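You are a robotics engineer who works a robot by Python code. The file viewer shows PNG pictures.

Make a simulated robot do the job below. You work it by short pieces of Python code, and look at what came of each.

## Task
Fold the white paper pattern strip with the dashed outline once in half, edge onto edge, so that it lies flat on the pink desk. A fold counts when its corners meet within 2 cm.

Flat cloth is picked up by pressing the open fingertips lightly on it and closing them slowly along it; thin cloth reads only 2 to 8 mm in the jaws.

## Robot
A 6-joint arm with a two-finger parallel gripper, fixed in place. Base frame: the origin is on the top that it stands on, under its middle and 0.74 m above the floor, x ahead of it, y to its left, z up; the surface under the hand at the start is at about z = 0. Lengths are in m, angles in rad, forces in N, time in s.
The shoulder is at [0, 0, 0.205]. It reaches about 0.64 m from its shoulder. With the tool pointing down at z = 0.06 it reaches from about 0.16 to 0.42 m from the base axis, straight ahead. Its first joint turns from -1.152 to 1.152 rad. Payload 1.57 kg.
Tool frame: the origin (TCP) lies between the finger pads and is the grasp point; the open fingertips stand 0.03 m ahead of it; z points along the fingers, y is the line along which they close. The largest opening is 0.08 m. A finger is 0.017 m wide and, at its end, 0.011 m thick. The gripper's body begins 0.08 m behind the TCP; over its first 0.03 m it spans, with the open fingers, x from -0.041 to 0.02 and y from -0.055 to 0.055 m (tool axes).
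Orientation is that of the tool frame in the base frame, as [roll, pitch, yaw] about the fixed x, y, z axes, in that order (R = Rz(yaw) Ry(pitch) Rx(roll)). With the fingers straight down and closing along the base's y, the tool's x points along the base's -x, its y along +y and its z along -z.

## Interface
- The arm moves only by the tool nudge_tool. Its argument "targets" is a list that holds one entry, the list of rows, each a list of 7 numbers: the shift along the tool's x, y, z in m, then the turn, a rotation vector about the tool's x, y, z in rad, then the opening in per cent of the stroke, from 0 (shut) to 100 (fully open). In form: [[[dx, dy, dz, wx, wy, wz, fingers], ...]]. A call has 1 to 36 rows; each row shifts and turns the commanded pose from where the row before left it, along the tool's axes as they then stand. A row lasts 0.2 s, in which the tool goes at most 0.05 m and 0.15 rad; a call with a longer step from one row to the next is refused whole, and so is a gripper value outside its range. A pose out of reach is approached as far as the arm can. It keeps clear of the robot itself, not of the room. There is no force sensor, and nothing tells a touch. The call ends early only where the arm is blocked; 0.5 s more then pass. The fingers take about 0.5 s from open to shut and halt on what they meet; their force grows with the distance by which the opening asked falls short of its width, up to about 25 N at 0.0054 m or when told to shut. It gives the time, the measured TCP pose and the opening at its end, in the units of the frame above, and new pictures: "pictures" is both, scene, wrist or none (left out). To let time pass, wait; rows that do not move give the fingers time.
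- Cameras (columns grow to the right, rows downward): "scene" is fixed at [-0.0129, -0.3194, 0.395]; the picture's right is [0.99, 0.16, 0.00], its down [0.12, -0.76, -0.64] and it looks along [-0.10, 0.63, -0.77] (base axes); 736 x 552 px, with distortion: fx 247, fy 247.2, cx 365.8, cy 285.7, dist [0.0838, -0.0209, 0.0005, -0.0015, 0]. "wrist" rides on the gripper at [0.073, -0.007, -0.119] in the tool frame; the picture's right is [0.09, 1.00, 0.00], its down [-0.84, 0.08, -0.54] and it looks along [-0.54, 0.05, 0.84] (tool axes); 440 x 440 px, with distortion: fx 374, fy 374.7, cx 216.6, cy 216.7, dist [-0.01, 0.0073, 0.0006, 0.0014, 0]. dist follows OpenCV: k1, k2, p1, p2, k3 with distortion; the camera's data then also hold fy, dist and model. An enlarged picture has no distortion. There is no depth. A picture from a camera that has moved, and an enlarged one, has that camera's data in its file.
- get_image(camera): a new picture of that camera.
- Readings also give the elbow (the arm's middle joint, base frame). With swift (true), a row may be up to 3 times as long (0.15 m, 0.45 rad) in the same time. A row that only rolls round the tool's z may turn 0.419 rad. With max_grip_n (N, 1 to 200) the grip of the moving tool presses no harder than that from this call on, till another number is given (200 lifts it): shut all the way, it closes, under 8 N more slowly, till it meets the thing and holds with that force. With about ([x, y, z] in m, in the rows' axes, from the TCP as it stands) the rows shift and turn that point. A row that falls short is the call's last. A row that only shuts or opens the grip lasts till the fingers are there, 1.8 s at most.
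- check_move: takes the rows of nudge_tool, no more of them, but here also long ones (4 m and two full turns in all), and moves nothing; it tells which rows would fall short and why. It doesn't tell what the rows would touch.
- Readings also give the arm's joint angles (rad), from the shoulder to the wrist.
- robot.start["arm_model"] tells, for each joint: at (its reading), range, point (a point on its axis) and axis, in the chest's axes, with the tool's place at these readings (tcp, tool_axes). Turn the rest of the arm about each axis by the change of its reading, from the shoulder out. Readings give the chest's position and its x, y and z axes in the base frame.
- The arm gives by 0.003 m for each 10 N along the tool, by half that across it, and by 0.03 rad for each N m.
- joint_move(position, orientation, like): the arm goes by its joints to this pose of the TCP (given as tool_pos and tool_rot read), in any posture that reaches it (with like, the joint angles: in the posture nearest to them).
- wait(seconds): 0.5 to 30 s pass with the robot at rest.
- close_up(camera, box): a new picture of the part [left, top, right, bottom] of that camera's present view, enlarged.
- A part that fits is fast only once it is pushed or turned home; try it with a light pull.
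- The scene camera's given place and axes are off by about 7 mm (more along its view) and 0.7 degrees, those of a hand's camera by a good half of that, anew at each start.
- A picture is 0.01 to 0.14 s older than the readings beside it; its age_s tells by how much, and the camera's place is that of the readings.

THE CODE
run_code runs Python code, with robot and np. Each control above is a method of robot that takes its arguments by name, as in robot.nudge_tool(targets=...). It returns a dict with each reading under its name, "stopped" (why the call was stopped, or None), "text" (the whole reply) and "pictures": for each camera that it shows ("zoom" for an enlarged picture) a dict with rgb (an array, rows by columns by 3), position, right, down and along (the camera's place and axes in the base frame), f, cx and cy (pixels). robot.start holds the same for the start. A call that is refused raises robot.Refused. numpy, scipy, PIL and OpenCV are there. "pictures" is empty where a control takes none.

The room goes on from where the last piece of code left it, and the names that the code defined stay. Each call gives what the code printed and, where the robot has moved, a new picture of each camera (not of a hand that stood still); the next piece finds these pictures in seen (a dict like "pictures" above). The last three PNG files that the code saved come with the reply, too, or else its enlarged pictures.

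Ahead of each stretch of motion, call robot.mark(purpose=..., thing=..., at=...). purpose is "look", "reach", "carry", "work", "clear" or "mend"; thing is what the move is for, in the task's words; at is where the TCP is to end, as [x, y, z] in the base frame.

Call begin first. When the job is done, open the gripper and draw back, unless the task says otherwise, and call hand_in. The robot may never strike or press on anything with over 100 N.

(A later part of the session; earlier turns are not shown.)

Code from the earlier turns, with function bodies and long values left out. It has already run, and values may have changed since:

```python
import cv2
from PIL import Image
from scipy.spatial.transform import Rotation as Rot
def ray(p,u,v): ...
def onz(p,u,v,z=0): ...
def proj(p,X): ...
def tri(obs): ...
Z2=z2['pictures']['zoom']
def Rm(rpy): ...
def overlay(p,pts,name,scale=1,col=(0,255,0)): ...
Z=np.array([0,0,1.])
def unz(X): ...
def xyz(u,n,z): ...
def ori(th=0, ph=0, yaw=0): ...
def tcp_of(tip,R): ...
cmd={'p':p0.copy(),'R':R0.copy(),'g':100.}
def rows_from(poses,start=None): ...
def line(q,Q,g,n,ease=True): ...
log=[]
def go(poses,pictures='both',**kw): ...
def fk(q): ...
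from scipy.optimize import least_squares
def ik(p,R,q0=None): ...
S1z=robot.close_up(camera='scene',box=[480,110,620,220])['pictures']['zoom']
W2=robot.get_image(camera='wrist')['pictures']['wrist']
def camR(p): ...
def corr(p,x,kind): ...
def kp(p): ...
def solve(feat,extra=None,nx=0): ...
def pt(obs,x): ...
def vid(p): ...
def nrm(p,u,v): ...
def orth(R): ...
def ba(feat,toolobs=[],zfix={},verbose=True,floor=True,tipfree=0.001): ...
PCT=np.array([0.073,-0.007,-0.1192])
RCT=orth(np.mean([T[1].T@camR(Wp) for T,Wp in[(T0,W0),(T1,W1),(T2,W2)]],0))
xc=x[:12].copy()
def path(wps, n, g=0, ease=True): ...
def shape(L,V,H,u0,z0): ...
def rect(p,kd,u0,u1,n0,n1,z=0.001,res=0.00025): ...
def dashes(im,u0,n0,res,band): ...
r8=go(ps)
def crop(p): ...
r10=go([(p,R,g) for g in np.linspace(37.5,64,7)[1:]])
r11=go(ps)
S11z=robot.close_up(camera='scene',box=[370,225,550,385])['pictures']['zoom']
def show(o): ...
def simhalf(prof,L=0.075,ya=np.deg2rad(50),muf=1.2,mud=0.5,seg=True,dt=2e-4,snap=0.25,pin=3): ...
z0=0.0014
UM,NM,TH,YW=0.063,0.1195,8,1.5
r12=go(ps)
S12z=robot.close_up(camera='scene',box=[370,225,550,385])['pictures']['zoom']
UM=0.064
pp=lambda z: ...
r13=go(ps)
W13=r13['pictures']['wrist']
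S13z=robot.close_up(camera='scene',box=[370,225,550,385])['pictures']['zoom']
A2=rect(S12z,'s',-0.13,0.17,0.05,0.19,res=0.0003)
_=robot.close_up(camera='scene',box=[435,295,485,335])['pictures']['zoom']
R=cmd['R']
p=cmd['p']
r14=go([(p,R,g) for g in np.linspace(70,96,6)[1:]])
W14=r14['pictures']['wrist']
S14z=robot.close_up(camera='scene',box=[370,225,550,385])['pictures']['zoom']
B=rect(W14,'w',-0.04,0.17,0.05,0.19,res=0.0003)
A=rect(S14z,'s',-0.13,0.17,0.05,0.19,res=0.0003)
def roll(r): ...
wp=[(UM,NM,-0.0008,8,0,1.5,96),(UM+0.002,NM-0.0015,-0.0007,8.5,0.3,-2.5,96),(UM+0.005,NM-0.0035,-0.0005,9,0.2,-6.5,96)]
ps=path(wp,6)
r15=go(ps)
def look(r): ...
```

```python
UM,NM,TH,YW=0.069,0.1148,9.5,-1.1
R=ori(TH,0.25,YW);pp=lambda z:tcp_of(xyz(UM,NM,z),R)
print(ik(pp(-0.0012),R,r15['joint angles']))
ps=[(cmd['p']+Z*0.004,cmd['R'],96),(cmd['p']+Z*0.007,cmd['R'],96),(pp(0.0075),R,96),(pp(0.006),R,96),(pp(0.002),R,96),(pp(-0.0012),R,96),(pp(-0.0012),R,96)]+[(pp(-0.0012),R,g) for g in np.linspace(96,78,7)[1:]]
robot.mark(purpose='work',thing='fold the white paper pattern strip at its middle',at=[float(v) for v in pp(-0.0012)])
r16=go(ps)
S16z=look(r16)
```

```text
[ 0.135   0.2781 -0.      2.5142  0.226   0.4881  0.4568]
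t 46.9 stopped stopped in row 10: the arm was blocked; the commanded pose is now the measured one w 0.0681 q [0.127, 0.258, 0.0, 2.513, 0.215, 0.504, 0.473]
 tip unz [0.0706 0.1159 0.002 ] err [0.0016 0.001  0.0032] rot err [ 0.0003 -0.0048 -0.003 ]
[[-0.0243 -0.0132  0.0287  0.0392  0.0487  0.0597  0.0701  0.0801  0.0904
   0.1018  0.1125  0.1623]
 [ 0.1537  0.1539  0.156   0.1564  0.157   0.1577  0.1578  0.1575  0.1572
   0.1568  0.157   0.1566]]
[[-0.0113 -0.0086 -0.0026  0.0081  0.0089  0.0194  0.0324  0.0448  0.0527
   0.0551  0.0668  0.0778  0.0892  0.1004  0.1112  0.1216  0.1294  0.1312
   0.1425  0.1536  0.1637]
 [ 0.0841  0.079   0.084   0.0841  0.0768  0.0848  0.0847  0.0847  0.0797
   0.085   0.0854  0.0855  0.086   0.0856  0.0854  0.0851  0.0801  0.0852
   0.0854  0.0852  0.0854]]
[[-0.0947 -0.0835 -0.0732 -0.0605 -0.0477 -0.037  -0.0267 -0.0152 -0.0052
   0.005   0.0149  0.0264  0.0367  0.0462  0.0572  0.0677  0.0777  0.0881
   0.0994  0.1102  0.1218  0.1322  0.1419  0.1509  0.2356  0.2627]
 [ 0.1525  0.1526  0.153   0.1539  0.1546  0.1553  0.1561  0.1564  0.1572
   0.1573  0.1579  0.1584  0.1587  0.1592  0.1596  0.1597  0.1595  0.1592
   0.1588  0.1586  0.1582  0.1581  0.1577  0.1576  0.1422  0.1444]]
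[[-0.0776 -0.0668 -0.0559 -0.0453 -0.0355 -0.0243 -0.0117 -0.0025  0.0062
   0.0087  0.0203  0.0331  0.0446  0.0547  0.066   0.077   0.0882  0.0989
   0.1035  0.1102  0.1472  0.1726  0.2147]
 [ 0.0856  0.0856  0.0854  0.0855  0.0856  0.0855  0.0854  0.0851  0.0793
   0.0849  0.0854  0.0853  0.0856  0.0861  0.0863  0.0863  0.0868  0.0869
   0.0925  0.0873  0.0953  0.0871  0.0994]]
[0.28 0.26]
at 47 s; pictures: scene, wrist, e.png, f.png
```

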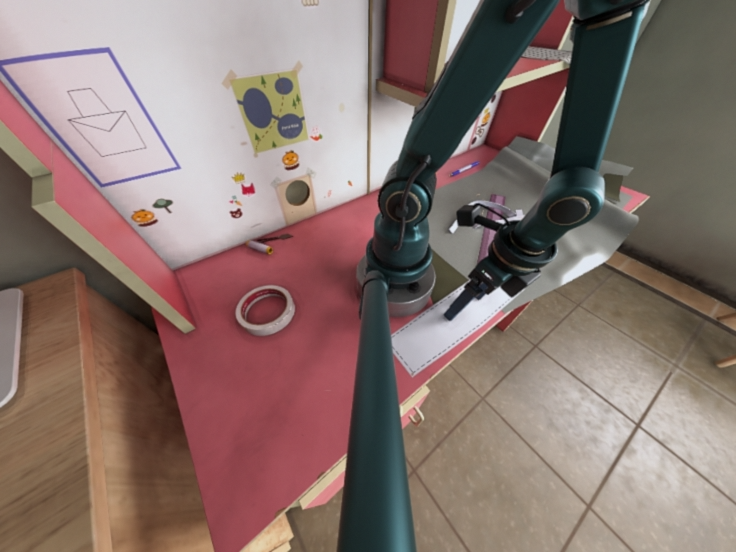

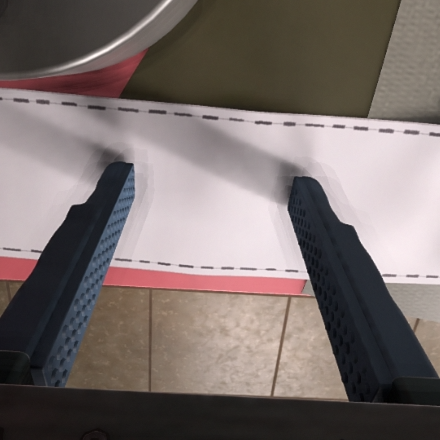

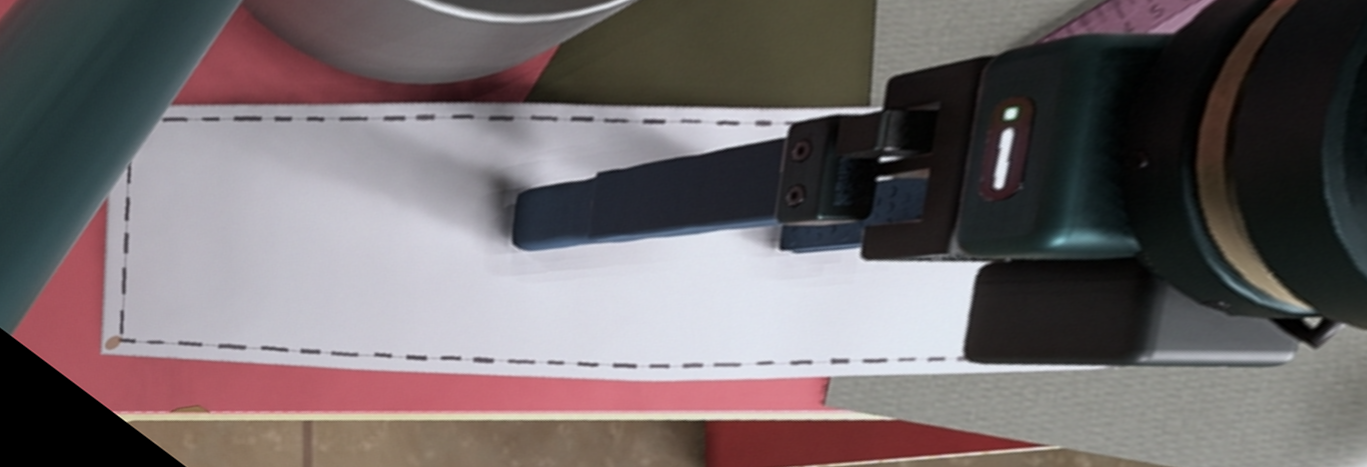

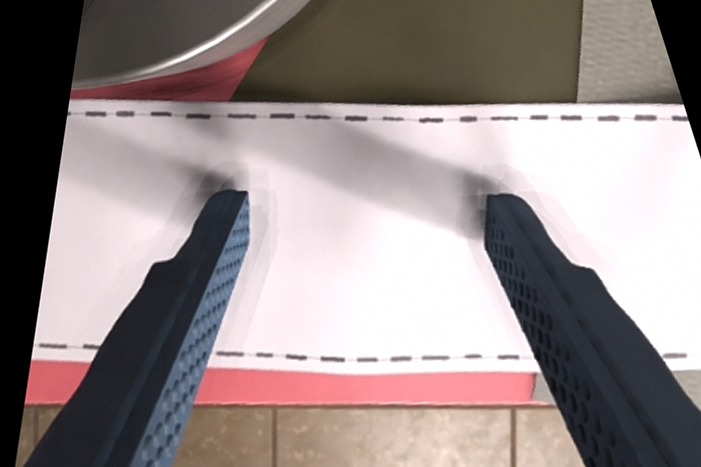

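```python
def meas(r):
    p1,R1_=np.array(r['tool_pos']),Rm(r['tool_rot']);p2,R2_,_=fk(r['joint angles']);p2=p2-np.array([0.0007,0,-0.0004])
    ps_=[p1,p2];Rs_=[R1_,orth(R2_)]
    if 'wrist' in r['pictures']:
        Wp=r['pictures']['wrist'];R3_=orth(camR(Wp))@RCT.T;ps_.append(Wp['position']-R3_@PCT);Rs_.append(R3_)
    return np.mean(ps_,0),orth(np.mean(Rs_,0))
def angs(R):
    f=lambda v:Rot.from_matrix(ori(*v).T@R).as_rotvec();return least_squares(f,[5,0,0]).x
for r in log:
    p_,R_=meas(r);print(unz(p_+0.03*R_[:,2]),angs(R_).round(2))
cmd['p'],cmd['R']=meas(r16);cmd['g']=85.
for u,n_,th in[(0.066,0.149,2.5),(0.066,0.149,1.5),(0.066,0.156,0),(0.066,0.154,0),(0.069,0.153,0)]:
    R=ori(th,0,-1);print(u,n_,th,ik(tcp_of(xyz(u,n_,0.0),R),R,r16['joint angles']))
```

```text
[0.2752 0.0583 0.136 ] [-0.08 -0.02 15.27]
[0.2488 0.0989 0.0615] [0.18 0.04 0.15]
[0.2399 0.1116 0.0032] [0.14 0.02 0.22]
[0.2382 0.1118 0.0021] [-0.02  0.18  0.33]
[0.1403 0.1105 0.0903] [6.02 9.89 0.11]
[0.2134 0.1152 0.0053] [-0.    0.09  2.1 ]
[0.1515 0.1172 0.0582] [ 4.99 -0.11  2.12]
[0.2075 0.1194 0.0026] [-0.01 -0.03  2.11]
[0.2085 0.1201 0.0025] [-0.03  0.18  2.11]
[0.1321 0.118  0.051 ] [6.86 0.21 2.02]
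[0.0635 0.1189 0.0076] [ 8.17 -0.11  1.68]
[0.0651 0.1196 0.0026] [7.8  0.38 1.77]
[0.0652 0.1198 0.0024] [7.93 0.26 1.79]
[0.0686 0.1166 0.0021] [ 8.68  0.2  -6.19]
[0.07   0.1151 0.0027] [ 9.23  0.27 -0.88]
0.066 0.149 2.5 [0.1525 0.2605 0.     2.5237 0.0684 0.393  0.5814]
0.066 0.149 1.5 [ 0.1366  0.2483 -0.      2.5492  0.0449  0.365   0.6189]
0.066 0.156 0 [ 0.138   0.2482  0.      2.5554 -0.0001  0.3378  0.6597]
0.066 0.154 0 [ 0.1307  0.2432  0.      2.5651 -0.0001  0.3331  0.667 ]
0.069 0.153 0 [ 0.1124  0.244   0.      2.5636 -0.0001  0.3339  0.6853]
at 47 s; pictures: none, as the robot has not moved
```

```python
p_=cmd['p'];R_=cmd['R']
ps=[(p_-Z*0.0015,R_,85)]
wp=[(0.070,0.1151,0.0012,9.23,0.27,-0.88,85),(0.068,0.132,0.0006,5.4,0.22,-0.9,85),(0.066,0.149,-0.0002,1.6,0.15,-0.9,85)]
ps+=path(wp,7);print(robot.check_move(targets=[rows_from(ps)])['text'])
robot.mark(purpose='mend',thing='slide the white paper pattern strip to where the fingers can stand upright',at=[float(v) for v in ps[-1][0]])
r17=go(ps)
def look(r,z=0.001):
    Wp=r['pictures']['wrist'];Sz=robot.close_up(camera='scene',box=[370,225,570,400])['pictures']['zoom']
    B=rect(Wp,'w',-0.04,0.17,0.07,0.21,z=z,res=0.0003);A=rect(Sz,'s',-0.13,0.28,0.07,0.21,z=z,res=0.0003)
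    Image.fromarray(A).save('e.png');Image.fromarray(B).save('f.png')
    for im,u0 in((B,-0.04),(A,-0.13)):
        for band in((0.165,0.2),(0.09,0.13)): print(dashes(im,u0,0.07,0.0003,band).reshape(-1,3)[:,:2].T)
    p_,R_=meas(r);print(unz(p_+0.03*R_[:,2]),angs(R_).round(2));return Sz
S17z=look(r17)
```

```text
every row is in reach
t 50.7 stopped stopped in row 8: the arm was blocked; the commanded pose is now the measured one w 0.0674 q [0.145, 0.244, 0.0, 2.546, 0.051, 0.374, 0.604]
 tip unz [0.0661 0.149  0.001 ] err [ 0.0001 -0.0001  0.0012] rot err [ 0.     -0.0009  0.0008]
[[-0.0302 -0.0185  0.0235  0.0329  0.0424  0.0531  0.0635  0.0733  0.0836
   0.0947  0.1051  0.1547  0.167 ]
 [ 0.1826  0.183   0.1855  0.1858  0.1864  0.1869  0.1871  0.1868  0.1866
   0.1863  0.1865  0.1875  0.1874]]
[[-0.0159 -0.0072  0.0034  0.0143  0.0271  0.039   0.0442  0.0495  0.0609
   0.0638  0.0718  0.0832  0.0944  0.1051  0.1154  0.125   0.136   0.147 ]
 [ 0.1135  0.1135  0.1137  0.1144  0.1146  0.1147  0.1103  0.1153  0.1159
   0.1111  0.1163  0.1169  0.1166  0.1165  0.1163  0.1165  0.1168  0.1168]]
[[-0.1005 -0.0893 -0.0789 -0.0663 -0.0537 -0.043  -0.0327 -0.021  -0.011
  -0.0006  0.009   0.0204  0.0306  0.0402  0.0511  0.0614  0.0711  0.0814
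   0.0928  0.1034  0.1149  0.1257  0.1353  0.1445  0.1544  0.1667  0.177
   0.1871  0.1974  0.2106  0.2281]
 [ 0.1807  0.181   0.1815  0.1825  0.1832  0.1841  0.185   0.1854  0.1862
   0.1865  0.1872  0.1877  0.1881  0.1888  0.1893  0.1895  0.1895  0.1894
   0.1889  0.1889  0.1887  0.1887  0.1884  0.1884  0.1883  0.188   0.1877
   0.1878  0.1872  0.1864  0.1879]]
[[-0.0832 -0.0725 -0.0617 -0.0513 -0.0415 -0.0305 -0.0184 -0.0093  0.0015
   0.0129  0.0256  0.0375  0.0481  0.06    0.0695  0.0715  0.0831  0.0939
   0.1277  0.1304  0.1672  0.2047]
 [ 0.1143  0.1144  0.1144  0.1147  0.1149  0.115   0.1151  0.115   0.1149
   0.1156  0.1158  0.1159  0.1163  0.1166  0.1113  0.1165  0.1169  0.117
   0.1097  0.1217  0.1106  0.1058]]
[0.0652 0.1489 0.0011] [ 1.58  0.13 -0.91]
at 51 s; pictures: scene, wrist, e.png, f.png
```

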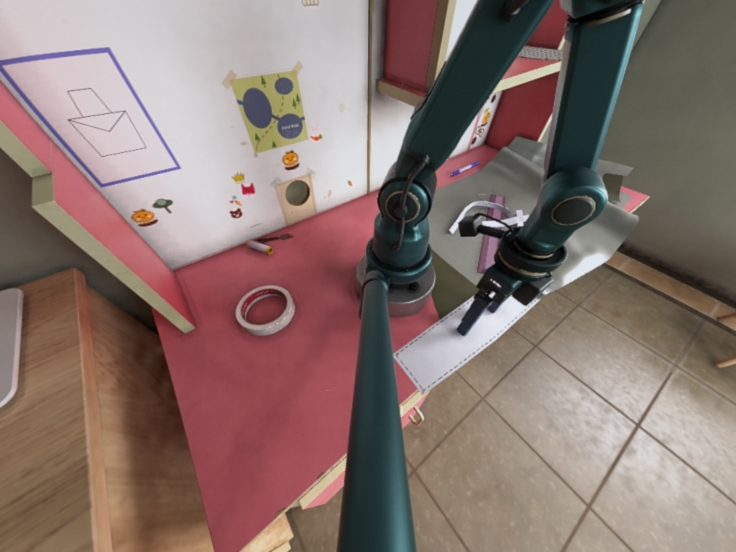

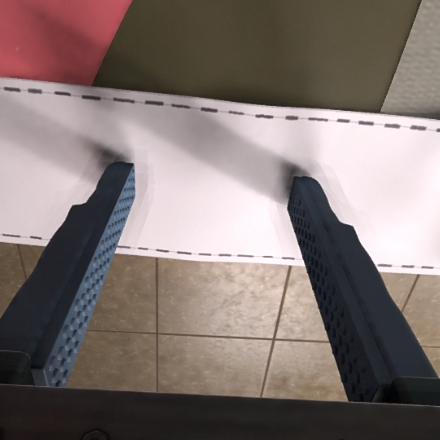

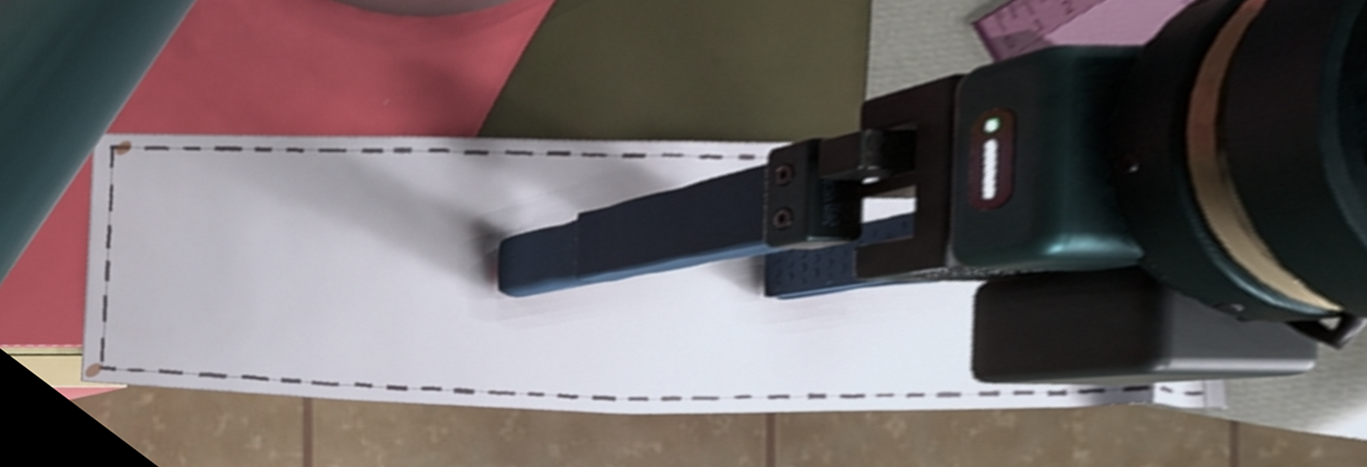

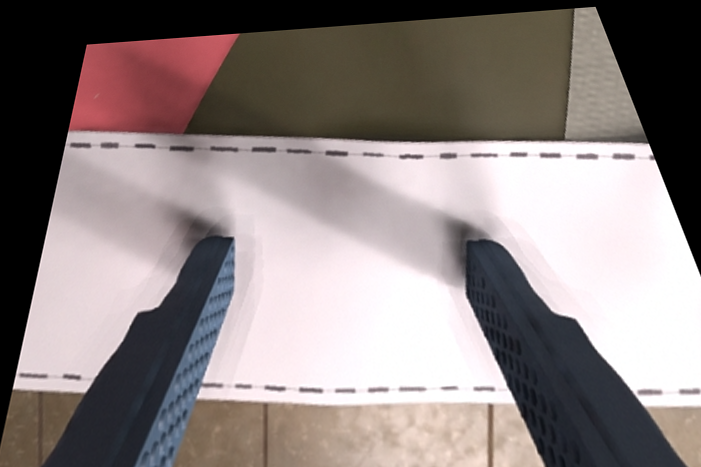

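```python
cmd['p'],cmd['R']=meas(r17);cmd['g']=85.
UM,NM,TH,YW=0.0658,0.1545,0.2,-1.3
R=ori(TH,0.05,YW);pp=lambda z:tcp_of(xyz(UM,NM,z),R)
print(ik(pp(-0.0005),R,r17['joint angles']))
ps=[(cmd['p']+Z*0.004,cmd['R'],85),(pp(0.006),R,92),(pp(0.006),R,97),(pp(0.003),R,97),(pp(0.001),R,97)]
print(robot.check_move(targets=[rows_from(ps+[(pp(-0.0008),R,97)])])['text'])
robot.mark(purpose='reach',thing='middle of the white paper pattern strip',at=[float(v) for v in pp(-0.0005)])
r18=go(ps)
S18z=look(r18)
```

```text
[ 0.1378  0.2491 -0.      2.5583  0.0085  0.3363  0.657 ]
every row is in reach
t 52.8 stopped None w 0.0775 q [0.133, 0.234, 0.0, 2.559, -0.002, 0.347, 0.674]
 tip unz [0.0671 0.1554 0.0034] err [0.0013 0.0007 0.0024] rot err [ 0.0015 -0.0055  0.0017]
[[-0.0332 -0.0214  0.0168  0.0208  0.0312  0.0409  0.0519  0.0623  0.0725
   0.083   0.0945  0.1052  0.1568  0.1675]
 [ 0.184   0.1844  0.1709  0.1869  0.1873  0.1879  0.1885  0.1887  0.1886
   0.1885  0.1884  0.1888  0.189   0.1889]]
[[-0.018  -0.0164 -0.0097  0.0011  0.0124  0.0153  0.0254  0.0376  0.0411
   0.0482  0.0599  0.0709  0.0713  0.0826  0.0878  0.094   0.1049  0.1155
   0.1251  0.1363  0.1457  0.1474]
 [ 0.1135  0.1085  0.1134  0.1136  0.1144  0.1084  0.1146  0.1147  0.1102
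   0.1153  0.116   0.1164  0.1115  0.117   0.1119  0.1167  0.1166  0.1164
   0.1165  0.1168  0.1117  0.1168]]
[[-0.1009 -0.0898 -0.0795 -0.0667 -0.054  -0.0433 -0.033  -0.0215 -0.0114
  -0.0012  0.0087  0.0201  0.0303  0.0397  0.0507  0.061   0.0711  0.0815
   0.093   0.1037  0.115   0.1253  0.135   0.144   0.1541  0.2229  0.244 ]
 [ 0.1806  0.1807  0.1814  0.1823  0.1831  0.184   0.1848  0.1853  0.1861
   0.1863  0.1871  0.1876  0.188   0.1886  0.1891  0.1894  0.1893  0.1891
   0.1888  0.1888  0.1886  0.1886  0.1883  0.1882  0.1881  0.1838  0.1661]]
[[-0.0835 -0.0729 -0.062  -0.0516 -0.0421 -0.031  -0.0187 -0.0098  0.0011
   0.0124  0.0252  0.0371  0.0476  0.0597  0.0713  0.0828  0.0923  0.0933
   0.1004  0.1212  0.1289  0.1379  0.2046  0.2093  0.2123]
 [ 0.1142  0.1143  0.1144  0.1146  0.1147  0.1149  0.1149  0.1148  0.1149
   0.1155  0.1156  0.1158  0.1162  0.1164  0.1162  0.1168  0.1234  0.1168
   0.1272  0.1122  0.1243  0.11    0.1128  0.0903  0.1199]]
[0.0658 0.1547 0.0034] [-0.09 -0.02 -1.42]
at 53 s; pictures: scene, wrist, e.png, f.png
```

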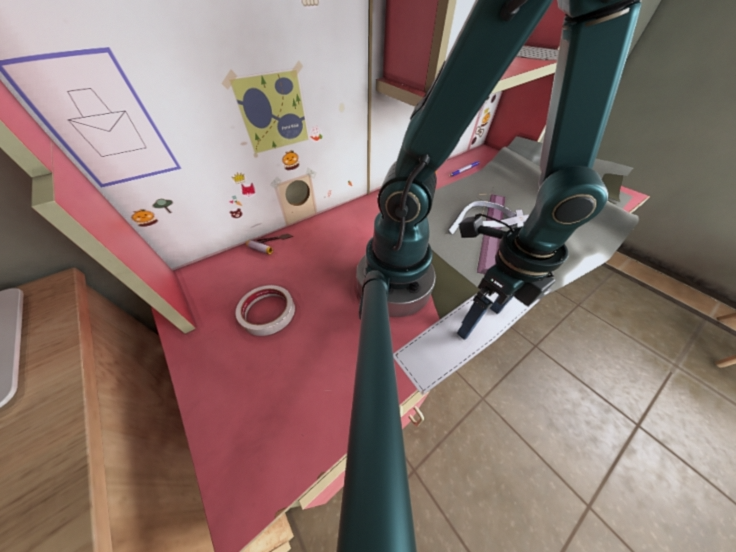

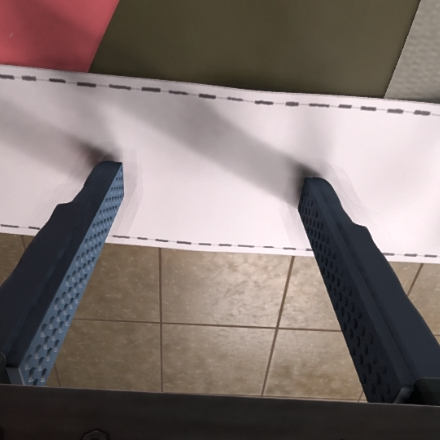

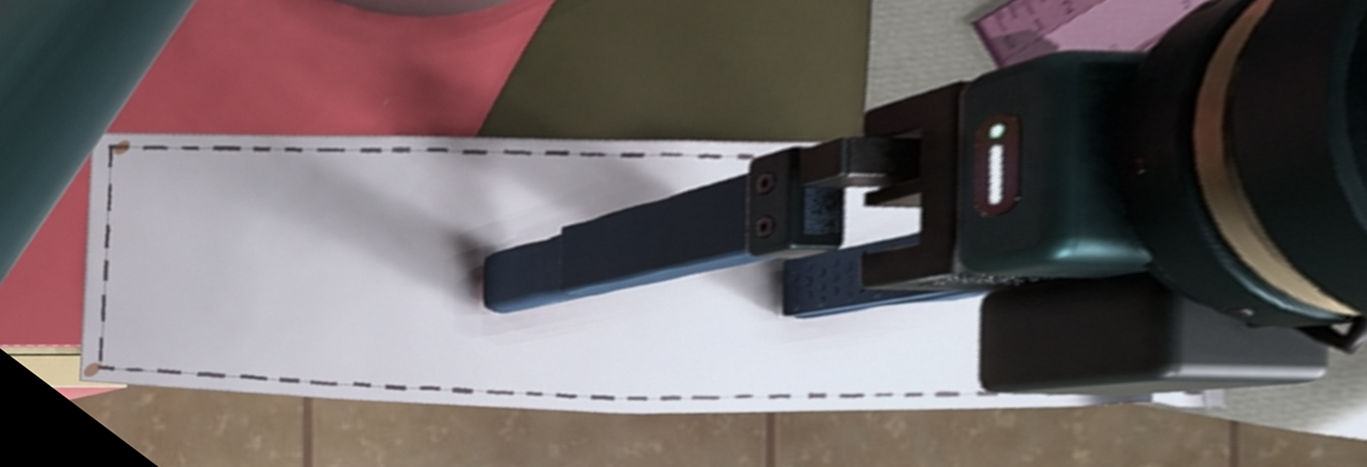

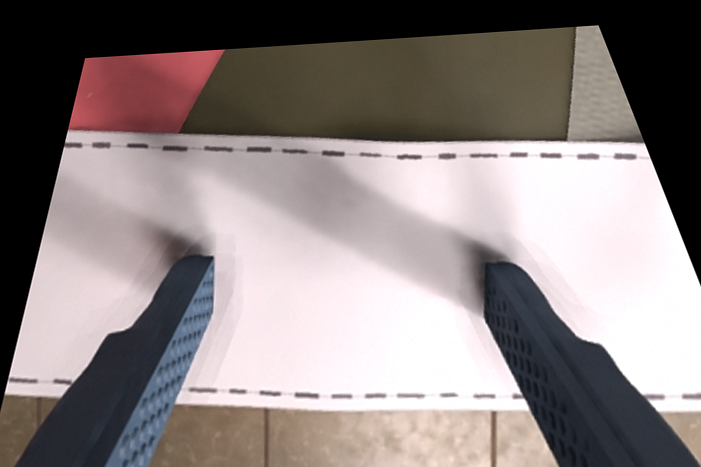

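```python
robot.mark(purpose='work',thing='fold the white paper pattern strip at its middle',at=[float(v) for v in pp(0.0007)])
ps=[(pp(0.0007),R,g) for g in np.linspace(97,68,5)[1:]]
r19=go(ps)
S19z=look(r19)
```

```text
t 53.7 stopped None w 0.0544 q [0.133, 0.241, 0.0, 2.559, -0.002, 0.342, 0.674]
 tip unz [0.0668 0.1562 0.0022] err [0.0011 0.0015 0.0015] rot err [ 0.0015 -0.0055  0.0017]
[[-0.032  -0.0222 -0.0122 -0.0018  0.0316  0.0332  0.039   0.0498  0.0603
   0.0702  0.0805  0.0918  0.1419  0.1518  0.1641]
 [ 0.183   0.1832  0.1842  0.1845  0.1768  0.1704  0.1865  0.1871  0.1872
   0.187   0.1867  0.1864  0.1874  0.1874  0.1872]]
[[-0.0109 -0.006  -0.0003  0.0109  0.0236  0.0293  0.0357  0.046   0.0575
   0.0683  0.0791  0.0799  0.0911  0.1017  0.1123  0.1217  0.133   0.1438]
 [ 0.1134  0.1087  0.1135  0.1143  0.1144  0.1097  0.1145  0.115   0.1156
   0.1159  0.1114  0.1165  0.1162  0.116   0.1158  0.1161  0.1164  0.1164]]
[[-0.1037 -0.0925 -0.0821 -0.0695 -0.0568 -0.046  -0.0359 -0.0242 -0.0141
  -0.0039  0.0058  0.0171  0.0274  0.0371  0.0479  0.0582  0.0679  0.0783
   0.0897  0.1005  0.1118  0.1226  0.1321  0.1412  0.1512  0.1623  0.2582]
 [ 0.1805  0.1807  0.1813  0.1823  0.183   0.1839  0.1847  0.1852  0.186
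   0.1862  0.1869  0.1875  0.1879  0.1885  0.189   0.1893  0.1892  0.1891
   0.1887  0.1886  0.1884  0.1884  0.1881  0.1882  0.188   0.1877  0.165 ]]
[[-0.0864 -0.0757 -0.0648 -0.0545 -0.0448 -0.0336 -0.0216 -0.0126 -0.0017
   0.0094  0.0223  0.034   0.0447  0.0567  0.068   0.0796  0.0903  0.1008
   0.1082  0.1112  0.2003  0.2107]
 [ 0.114   0.1142  0.1143  0.1145  0.1147  0.1148  0.1149  0.1147  0.1147
   0.1154  0.1155  0.1157  0.1162  0.1164  0.1162  0.1167  0.1168  0.1168
   0.1244  0.1167  0.0918  0.0909]]
[0.0661 0.1552 0.0017] [-0.07 -0.03 -1.37]
at 54 s; pictures: scene, wrist, e.png, f.png
```

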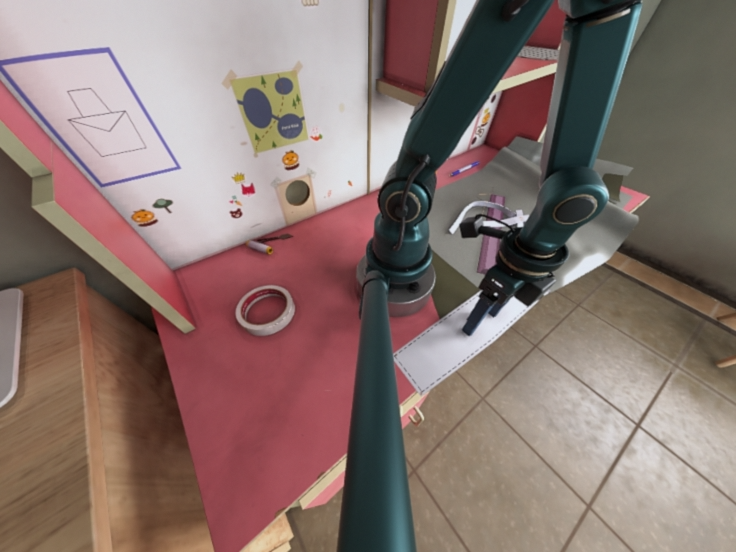

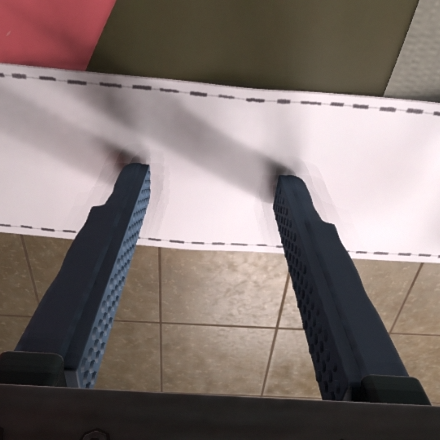

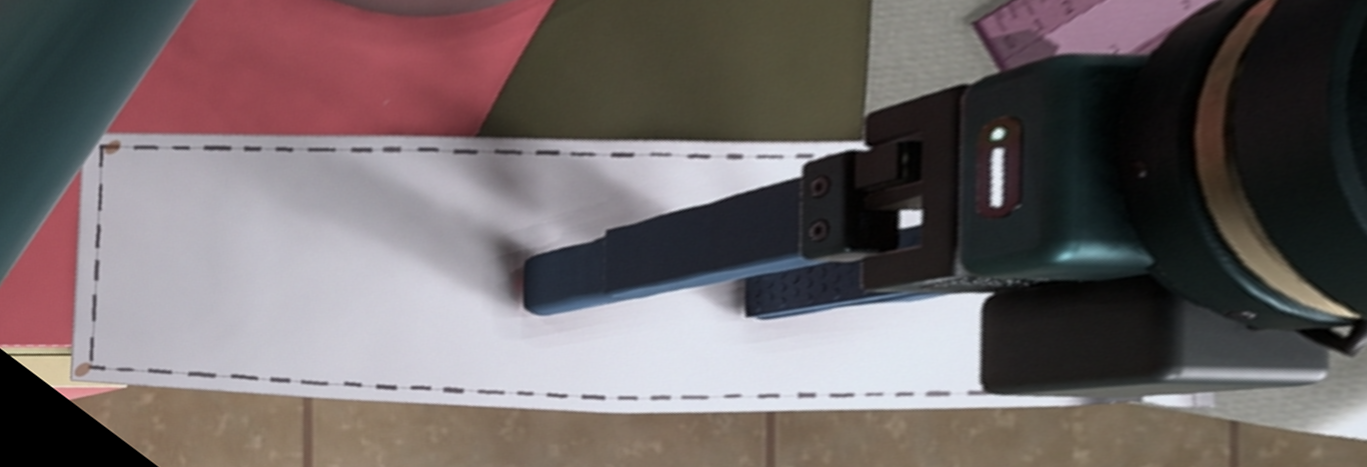

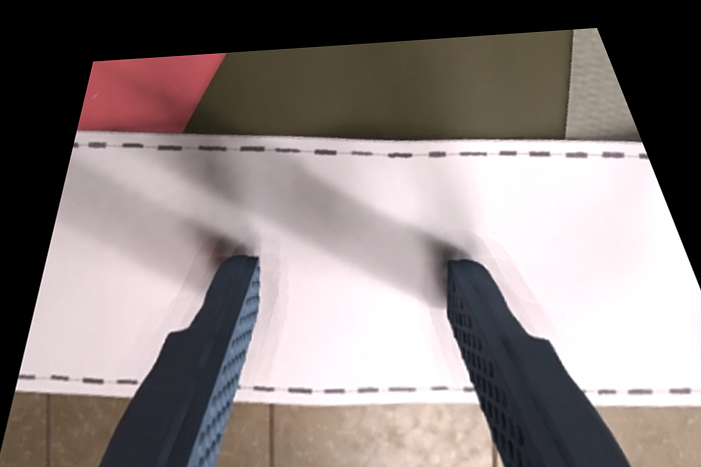

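```python
for muf in(0.7,1.2):
  for seg in(True,False):
    print(muf,seg);show(simhalf([(0,.047,z0),(0.8,.023,z0),(1.0,.018,.004),(1.2,.013,.010),(1.6,.006,.035),(2,.003,.07)],snap=.4,pin=2,muf=muf,seg=seg))
_=robot.close_up(camera='scene',box=[450,310,500,348])['pictures']['zoom'];Image.fromarray(_['rgb']).save('e.png')
_=robot.close_up(camera='wrist',box=[100,125,180,205])['pictures']['zoom'];Image.fromarray(_['rgb']).save('f.png')
_=robot.close_up(camera='wrist',box=[245,135,325,215])['pictures']['zoom'];Image.fromarray(_['rgb']).save('g.png')
```

```text
0.7 True
0.00 w47 fz1 top1 [-2. -0.  0.  1.  0.  0.  0.] [0. 0. 0. 0. 0. 0.]
0.40 w35 fz1 top13 [-60.  -7.  36.   2.  -1.  -0.  -0.] [-10.   0.   0.   0.   0.   0.]
0.80 w23 fz1 top20 [-122.    7.   52.    4.   -1.   -1.   -0.] [-72.   0.   2.   0.   0.   0.]
1.20 w13 fz10 top31 [-145.   -0.   42.   23.    8.    0.   -0.] [-95.   0.   2.   0.   0.   0.]
1.60 w6 fz35 top57 [-157.   -9.   23.   18.   15.   12.    9.] [-107.    0.    2.    0.    0.    0.]
2.00 w3 fz70 top93 [-170.   -5.   13.   10.   10.    9.    9.] [-120.    0.    2.    0.    0.    0.]
0.7 False
0.00 w47 fz1 top1 [-2. -0.  0.  1.  0.  0.  0.] [0. 0. 0. 0. 0. 0.]
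0.40 w35 fz1 top13 [-48. -15.  36.   4.  -1.  -0.  -0.] [0. 0. 0. 0. 0. 0.]
0.80 w23 fz1 top21 [-112.    0.   52.    6.   -1.   -0.   -0.] [-62.   0.   2.   0.   0.   0.]
1.20 w13 fz10 top28 [-109.   16.   14.   10.    7.    5.    2.] [-62.   0.   2.   0.   0.   0.]
1.60 w6 fz35 top55 [-150.   13.   13.   11.    9.    8.    7.] [-100.    0.    2.    0.    0.    0.]
2.00 w3 fz70 top90 [-165.    8.    9.    8.    7.    7.    7.] [-115.    0.    2.    0.    0.    0.]
1.2 True
0.00 w47 fz1 top1 [-2. -0.  0.  1.  0.  0.  0.] [0. 0. 0. 0. 0. 0.]
0.40 w35 fz1 top13 [-61.  -7.  37.   3.  -1.  -0.  -0.] [-11.   0.   0.   0.   0.   0.]
0.80 w23 fz1 top21 [-122.    6.   52.    4.   -1.   -1.   -0.] [-72.   0.   2.   0.   0.   0.]
1.20 w13 fz10 top32 [-144.   -1.   42.   23.    8.    0.   -0.] [-94.   0.   2.   0.   0.   0.]
1.60 w6 fz35 top58 [-157.   -9.   23.   18.   15.   12.    9.] [-107.    0.    2.    0.    0.    0.]
2.00 w3 fz70 top93 [-169.   -6.   14.   10.   10.    9.    9.] [-119.    0.    2.    0.    0.    0.]
1.2 False
0.00 w47 fz1 top1 [-2. -0.  0.  1.  0.  0.  0.] [0. 0. 0. 0. 0. 0.]
0.40 w35 fz1 top13 [-49. -15.  37.   4.  -1.  -0.  -0.] [0. 0. 0. 0. 0. 0.]
0.80 w23 fz1 top21 [-112.    0.   52.    6.   -1.   -0.   -0.] [-62.   0.   2.   0.   0.   0.]
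1.20 w13 fz10 top27 [-109.   16.   15.   10.    7.    4.    2.] [-63.   0.   2.   0.   0.   0.]
1.60 w6 fz35 top54 [-150.   13.   14.   11.    9.    8.    7.] [-100.    0.    2.    0.    0.    0.]
2.00 w3 fz70 top89 [-165.    8.   10.    8.    7.    7.    7.] [-115.    0.    2.    0.    0.    0.]
at 54 s; pictures: e.png, f.png, g.png
```

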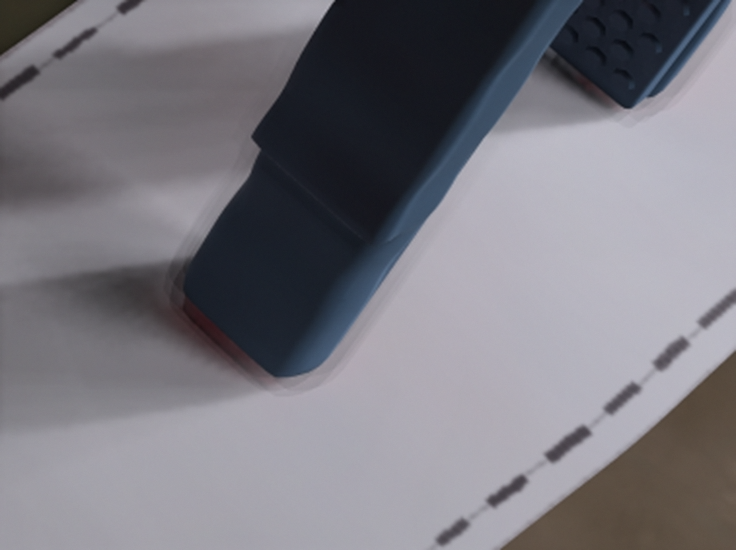

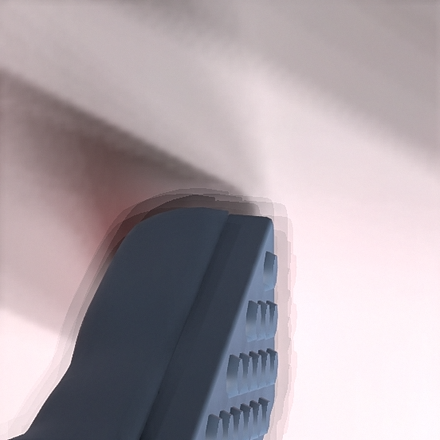

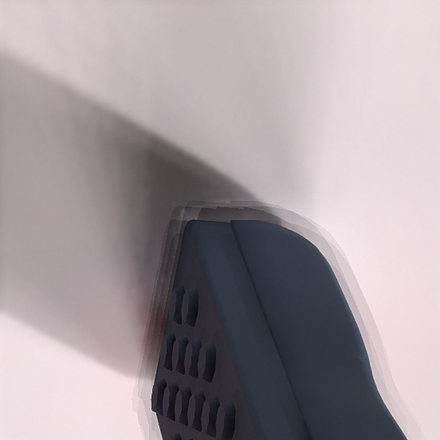

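```python
UM,NM,TH,YW=0.0622,0.1555,0.3,-1.3
R=ori(TH,0.05,YW);pp=lambda z:tcp_of(xyz(UM,NM,z),R)
print(ik(pp(-0.0002),R,r19['joint angles']))
ps=[(cmd['p']+Z*0.0035,cmd['R'],68),(pp(0.005),R,83),(pp(0.005),R,97),(pp(0.002),R,97),(pp(-0.0002),R,97),(pp(-0.0002),R,97)]+[(pp(-0.0002),R,g) for g in np.linspace(97,62,14)[1:]]
print(robot.check_move(targets=[rows_from(ps)])['text'])
robot.mark(purpose='work',thing='fold the white paper pattern strip at its middle',at=[float(v) for v in pp(-0.0002)])
r20=go(ps)
S20z=look(r20)
```

```text
[0.1607 0.2474 0.     2.5576 0.0114 0.3401 0.6314]
every row is in reach
t 63.7 stopped None w 0.048 q [0.161, 0.243, 0.0, 2.553, 0.012, 0.346, 0.637]
 tip unz [0.0645 0.1564 0.001 ] err [0.0022 0.0008 0.0012] rot err [-0.0017 -0.0032  0.0027]
[[-0.0332 -0.0232 -0.0129 -0.0033  0.0339  0.035   0.0389  0.0494  0.0593
   0.0697  0.0808  0.091   0.1311  0.141   0.1533  0.1633]
 [ 0.1824  0.1833  0.1836  0.1843  0.1707  0.1651  0.1862  0.1864  0.1861
   0.1858  0.1855  0.1857  0.1863  0.1863  0.1862  0.1861]]
[[-0.0114 -0.0005  0.0124  0.0245  0.0348  0.0463  0.0572  0.0572  0.0687
   0.0703  0.08    0.0851  0.0908  0.1012  0.1108  0.122   0.1328  0.1434]
 [ 0.1125  0.1133  0.1134  0.1135  0.114   0.1146  0.1149  0.1101  0.1155
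   0.1105  0.1152  0.1101  0.115   0.1148  0.115   0.1152  0.1152  0.1155]]
[[-0.123  -0.1149 -0.1038 -0.0932 -0.0808 -0.0681 -0.0574 -0.047  -0.0354
  -0.0254 -0.0151 -0.0053  0.006   0.0163  0.0257  0.0367  0.047   0.0569
   0.0672  0.0784  0.0891  0.0996  0.1003  0.111   0.1205  0.1297  0.1396
   0.1521  0.2376  0.251 ]
 [ 0.1762  0.1807  0.181   0.1815  0.1825  0.1832  0.184   0.1849  0.1853
   0.1862  0.1863  0.1871  0.1876  0.188   0.1886  0.1891  0.1893  0.1892
   0.1891  0.1887  0.1886  0.1657  0.1884  0.1884  0.1881  0.188   0.1879
   0.1876  0.17    0.1683]]
[[-0.0976 -0.087  -0.0763 -0.0657 -0.056  -0.045  -0.033  -0.0238 -0.013
  -0.0017  0.0111  0.0137  0.0228  0.0334  0.0454  0.0568  0.0684  0.0792
   0.0896  0.0999  0.1095  0.1195  0.1292  0.1388  0.1631  0.1956  0.2039
   0.2735]
 [ 0.1143  0.1145  0.1144  0.1147  0.1149  0.1149  0.115   0.1148  0.1149
   0.1155  0.1155  0.11    0.1158  0.1162  0.1165  0.1162  0.1167  0.1168
   0.1168  0.1167  0.1167  0.1168  0.1155  0.1295  0.116   0.0948  0.0942
   0.1032]]
[0.0633 0.1559 0.0014] [ 0.16  0.18 -1.51]
at 64 s; pictures: scene, wrist, e.png, f.png
```

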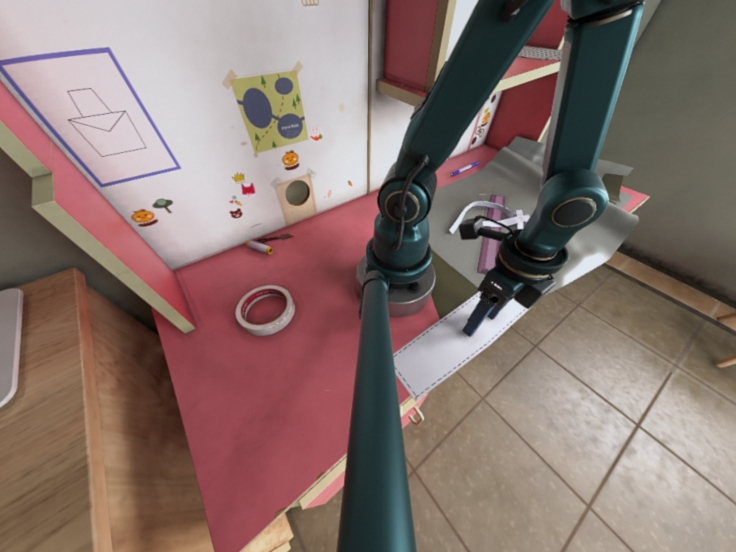

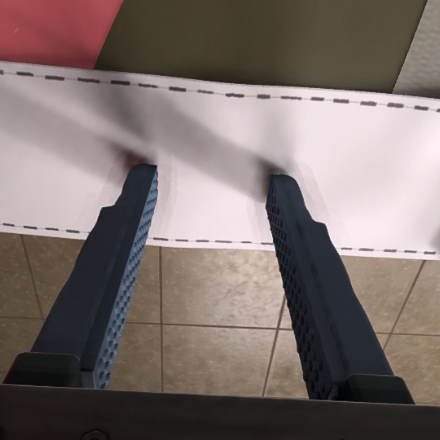

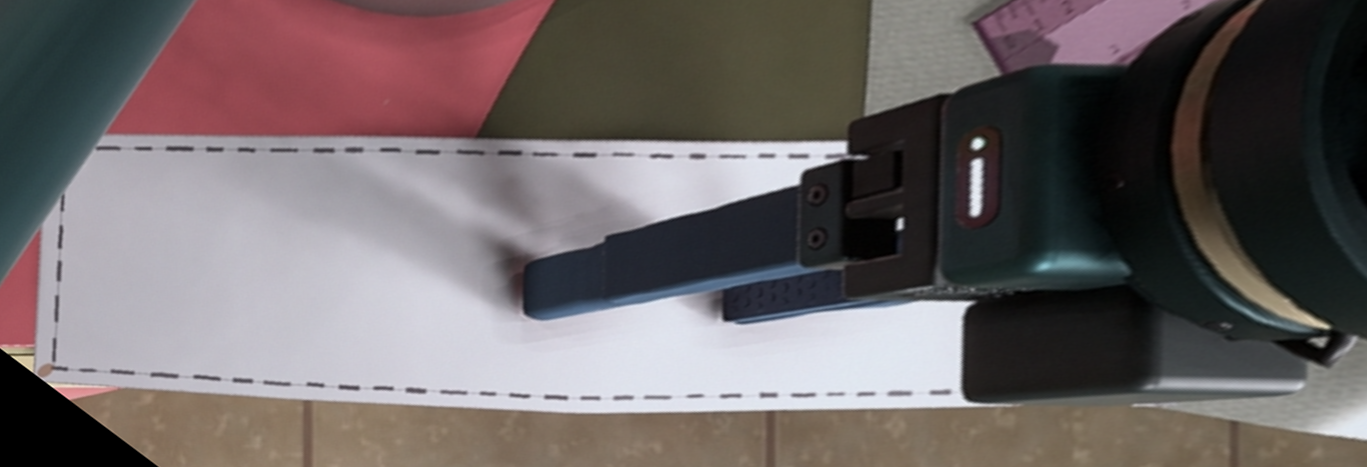

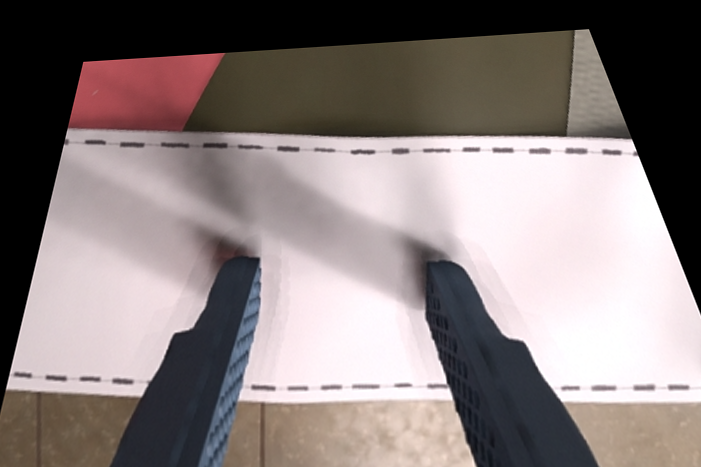

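```python
Sr=robot.close_up(camera='scene',box=[470,180,640,310])['pictures']['zoom']
def grid(im,u0,n0,res):
    im=np.ascontiguousarray(im.copy())
    for u in np.arange(-0.2,0.5,0.05):
        x_=int(round((u-u0)/res))
        if 0<=x_<im.shape[1]: cv2.line(im,(x_,0),(x_,im.shape[0]),(0,200,255),1);cv2.putText(im,'%.2f'%u,(x_+2,12),0,.4,(255,255,0))
    for n_ in np.arange(0,0.3,0.05):
        y_=int(round((n_-n0)/res))
        if 0<=y_<im.shape[0]: cv2.line(im,(0,y_),(im.shape[1],y_),(0,200,255),1);cv2.putText(im,'%.2f'%n_,(2,y_-2),0,.4,(255,255,0))
    return im
a=dict(u0=0.1,u1=0.42,n0=0.04,n1=0.26,z=0.003,res=0.0005)
ims=[grid(rect(p,k,**a),0.1,0.04,0.0005) for p,k in((W2,'w'),(r10['pictures']['wrist'],'w'),(Z2,'s'),(Sr,'s'))]
Image.fromarray(np.vstack([np.hstack(ims[:2]),np.hstack(ims[2:])])).save('e.png');Image.fromarray(Sr['rgb']).save('f.png')
```

```text
at 64 s; pictures: e.png, f.png
```

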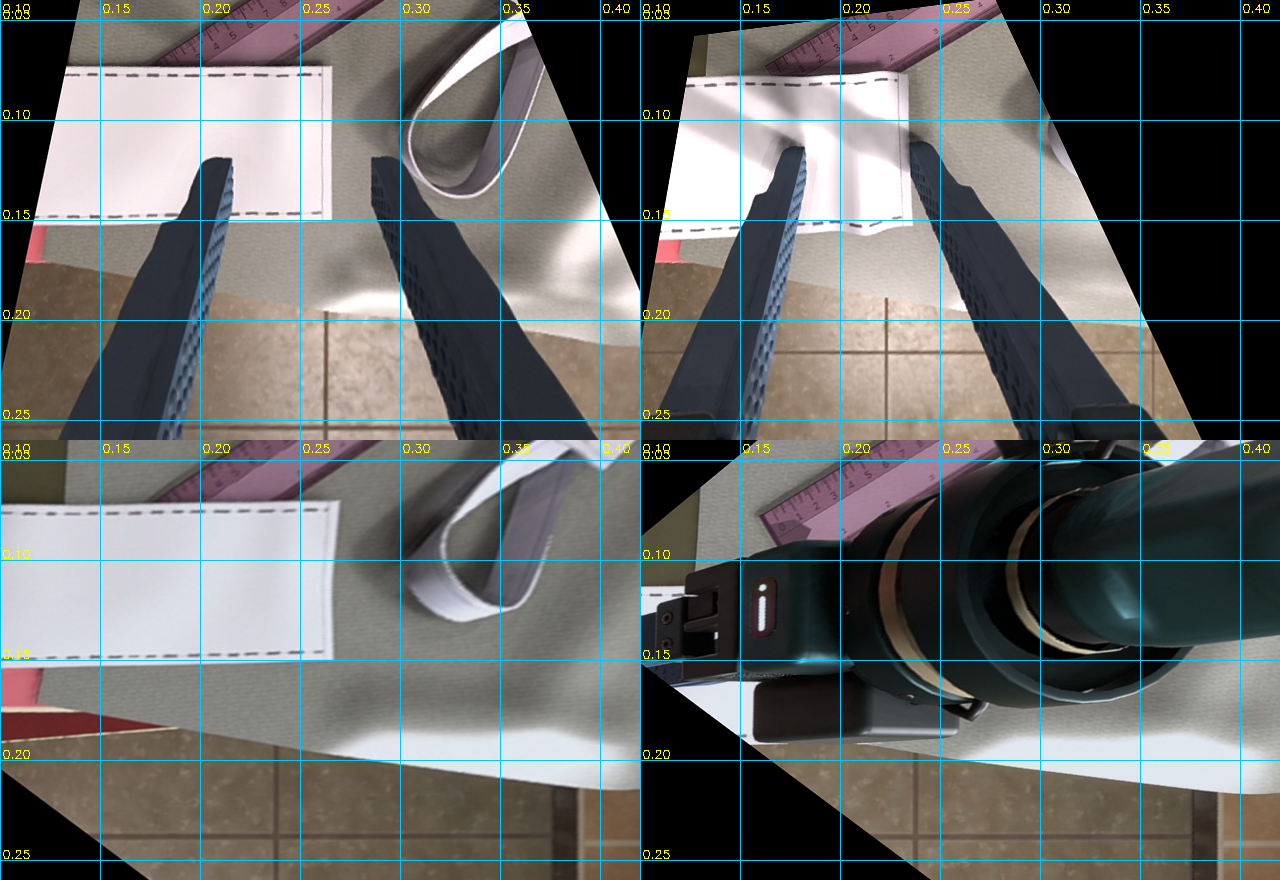

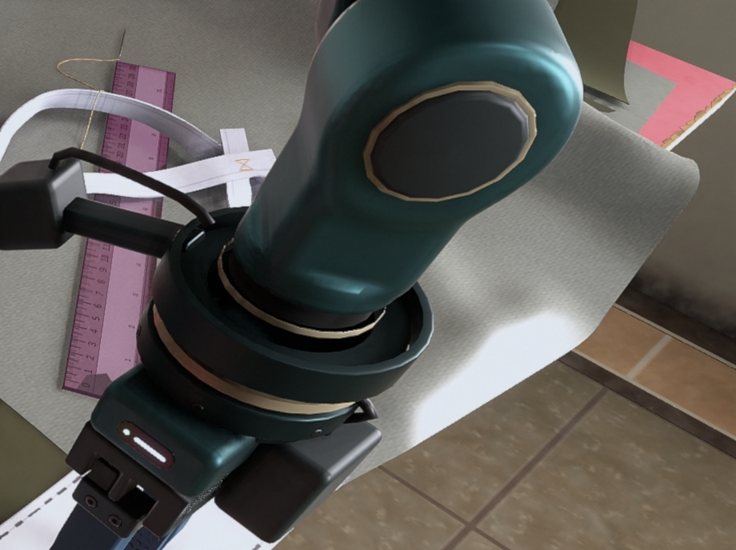

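```python
Sq=robot.close_up(camera='scene',box=[440,165,560,260])['pictures']['zoom']
a=dict(u0=0.15,u1=0.56,n0=-0.2,n1=0.16,z=0.004,res=0.0006)
Image.fromarray(np.hstack([grid(rect(p,'s',**a),0.15,-0.2,0.0006) for p in(Z2,S11z,Sq)][::2])).save('e.png');Image.fromarray(Sq['rgb']).save('f.png')
print(unz(onz(corr(Sr,xc,'s'),125,28,0.004)),unz(onz(corr(S1z,xc,'s'),115,329,0.004)))
def crop(p): return cv2.resize(p['rgb'][175:260,440:560],None,fx=4,fy=4,interpolation=cv2.INTER_CUBIC)
Image.fromarray(np.vstack([np.hstack([crop(r['pictures']['scene']) for r in rr]) for rr in((r8,r10,r11),(r12,r17,r20))])).save('g.png')
```

```text
[ 0.4666 -0.1063  0.004 ] [ 0.512 -0.131  0.004]
at 64 s; pictures: e.png, f.png, g.png
```

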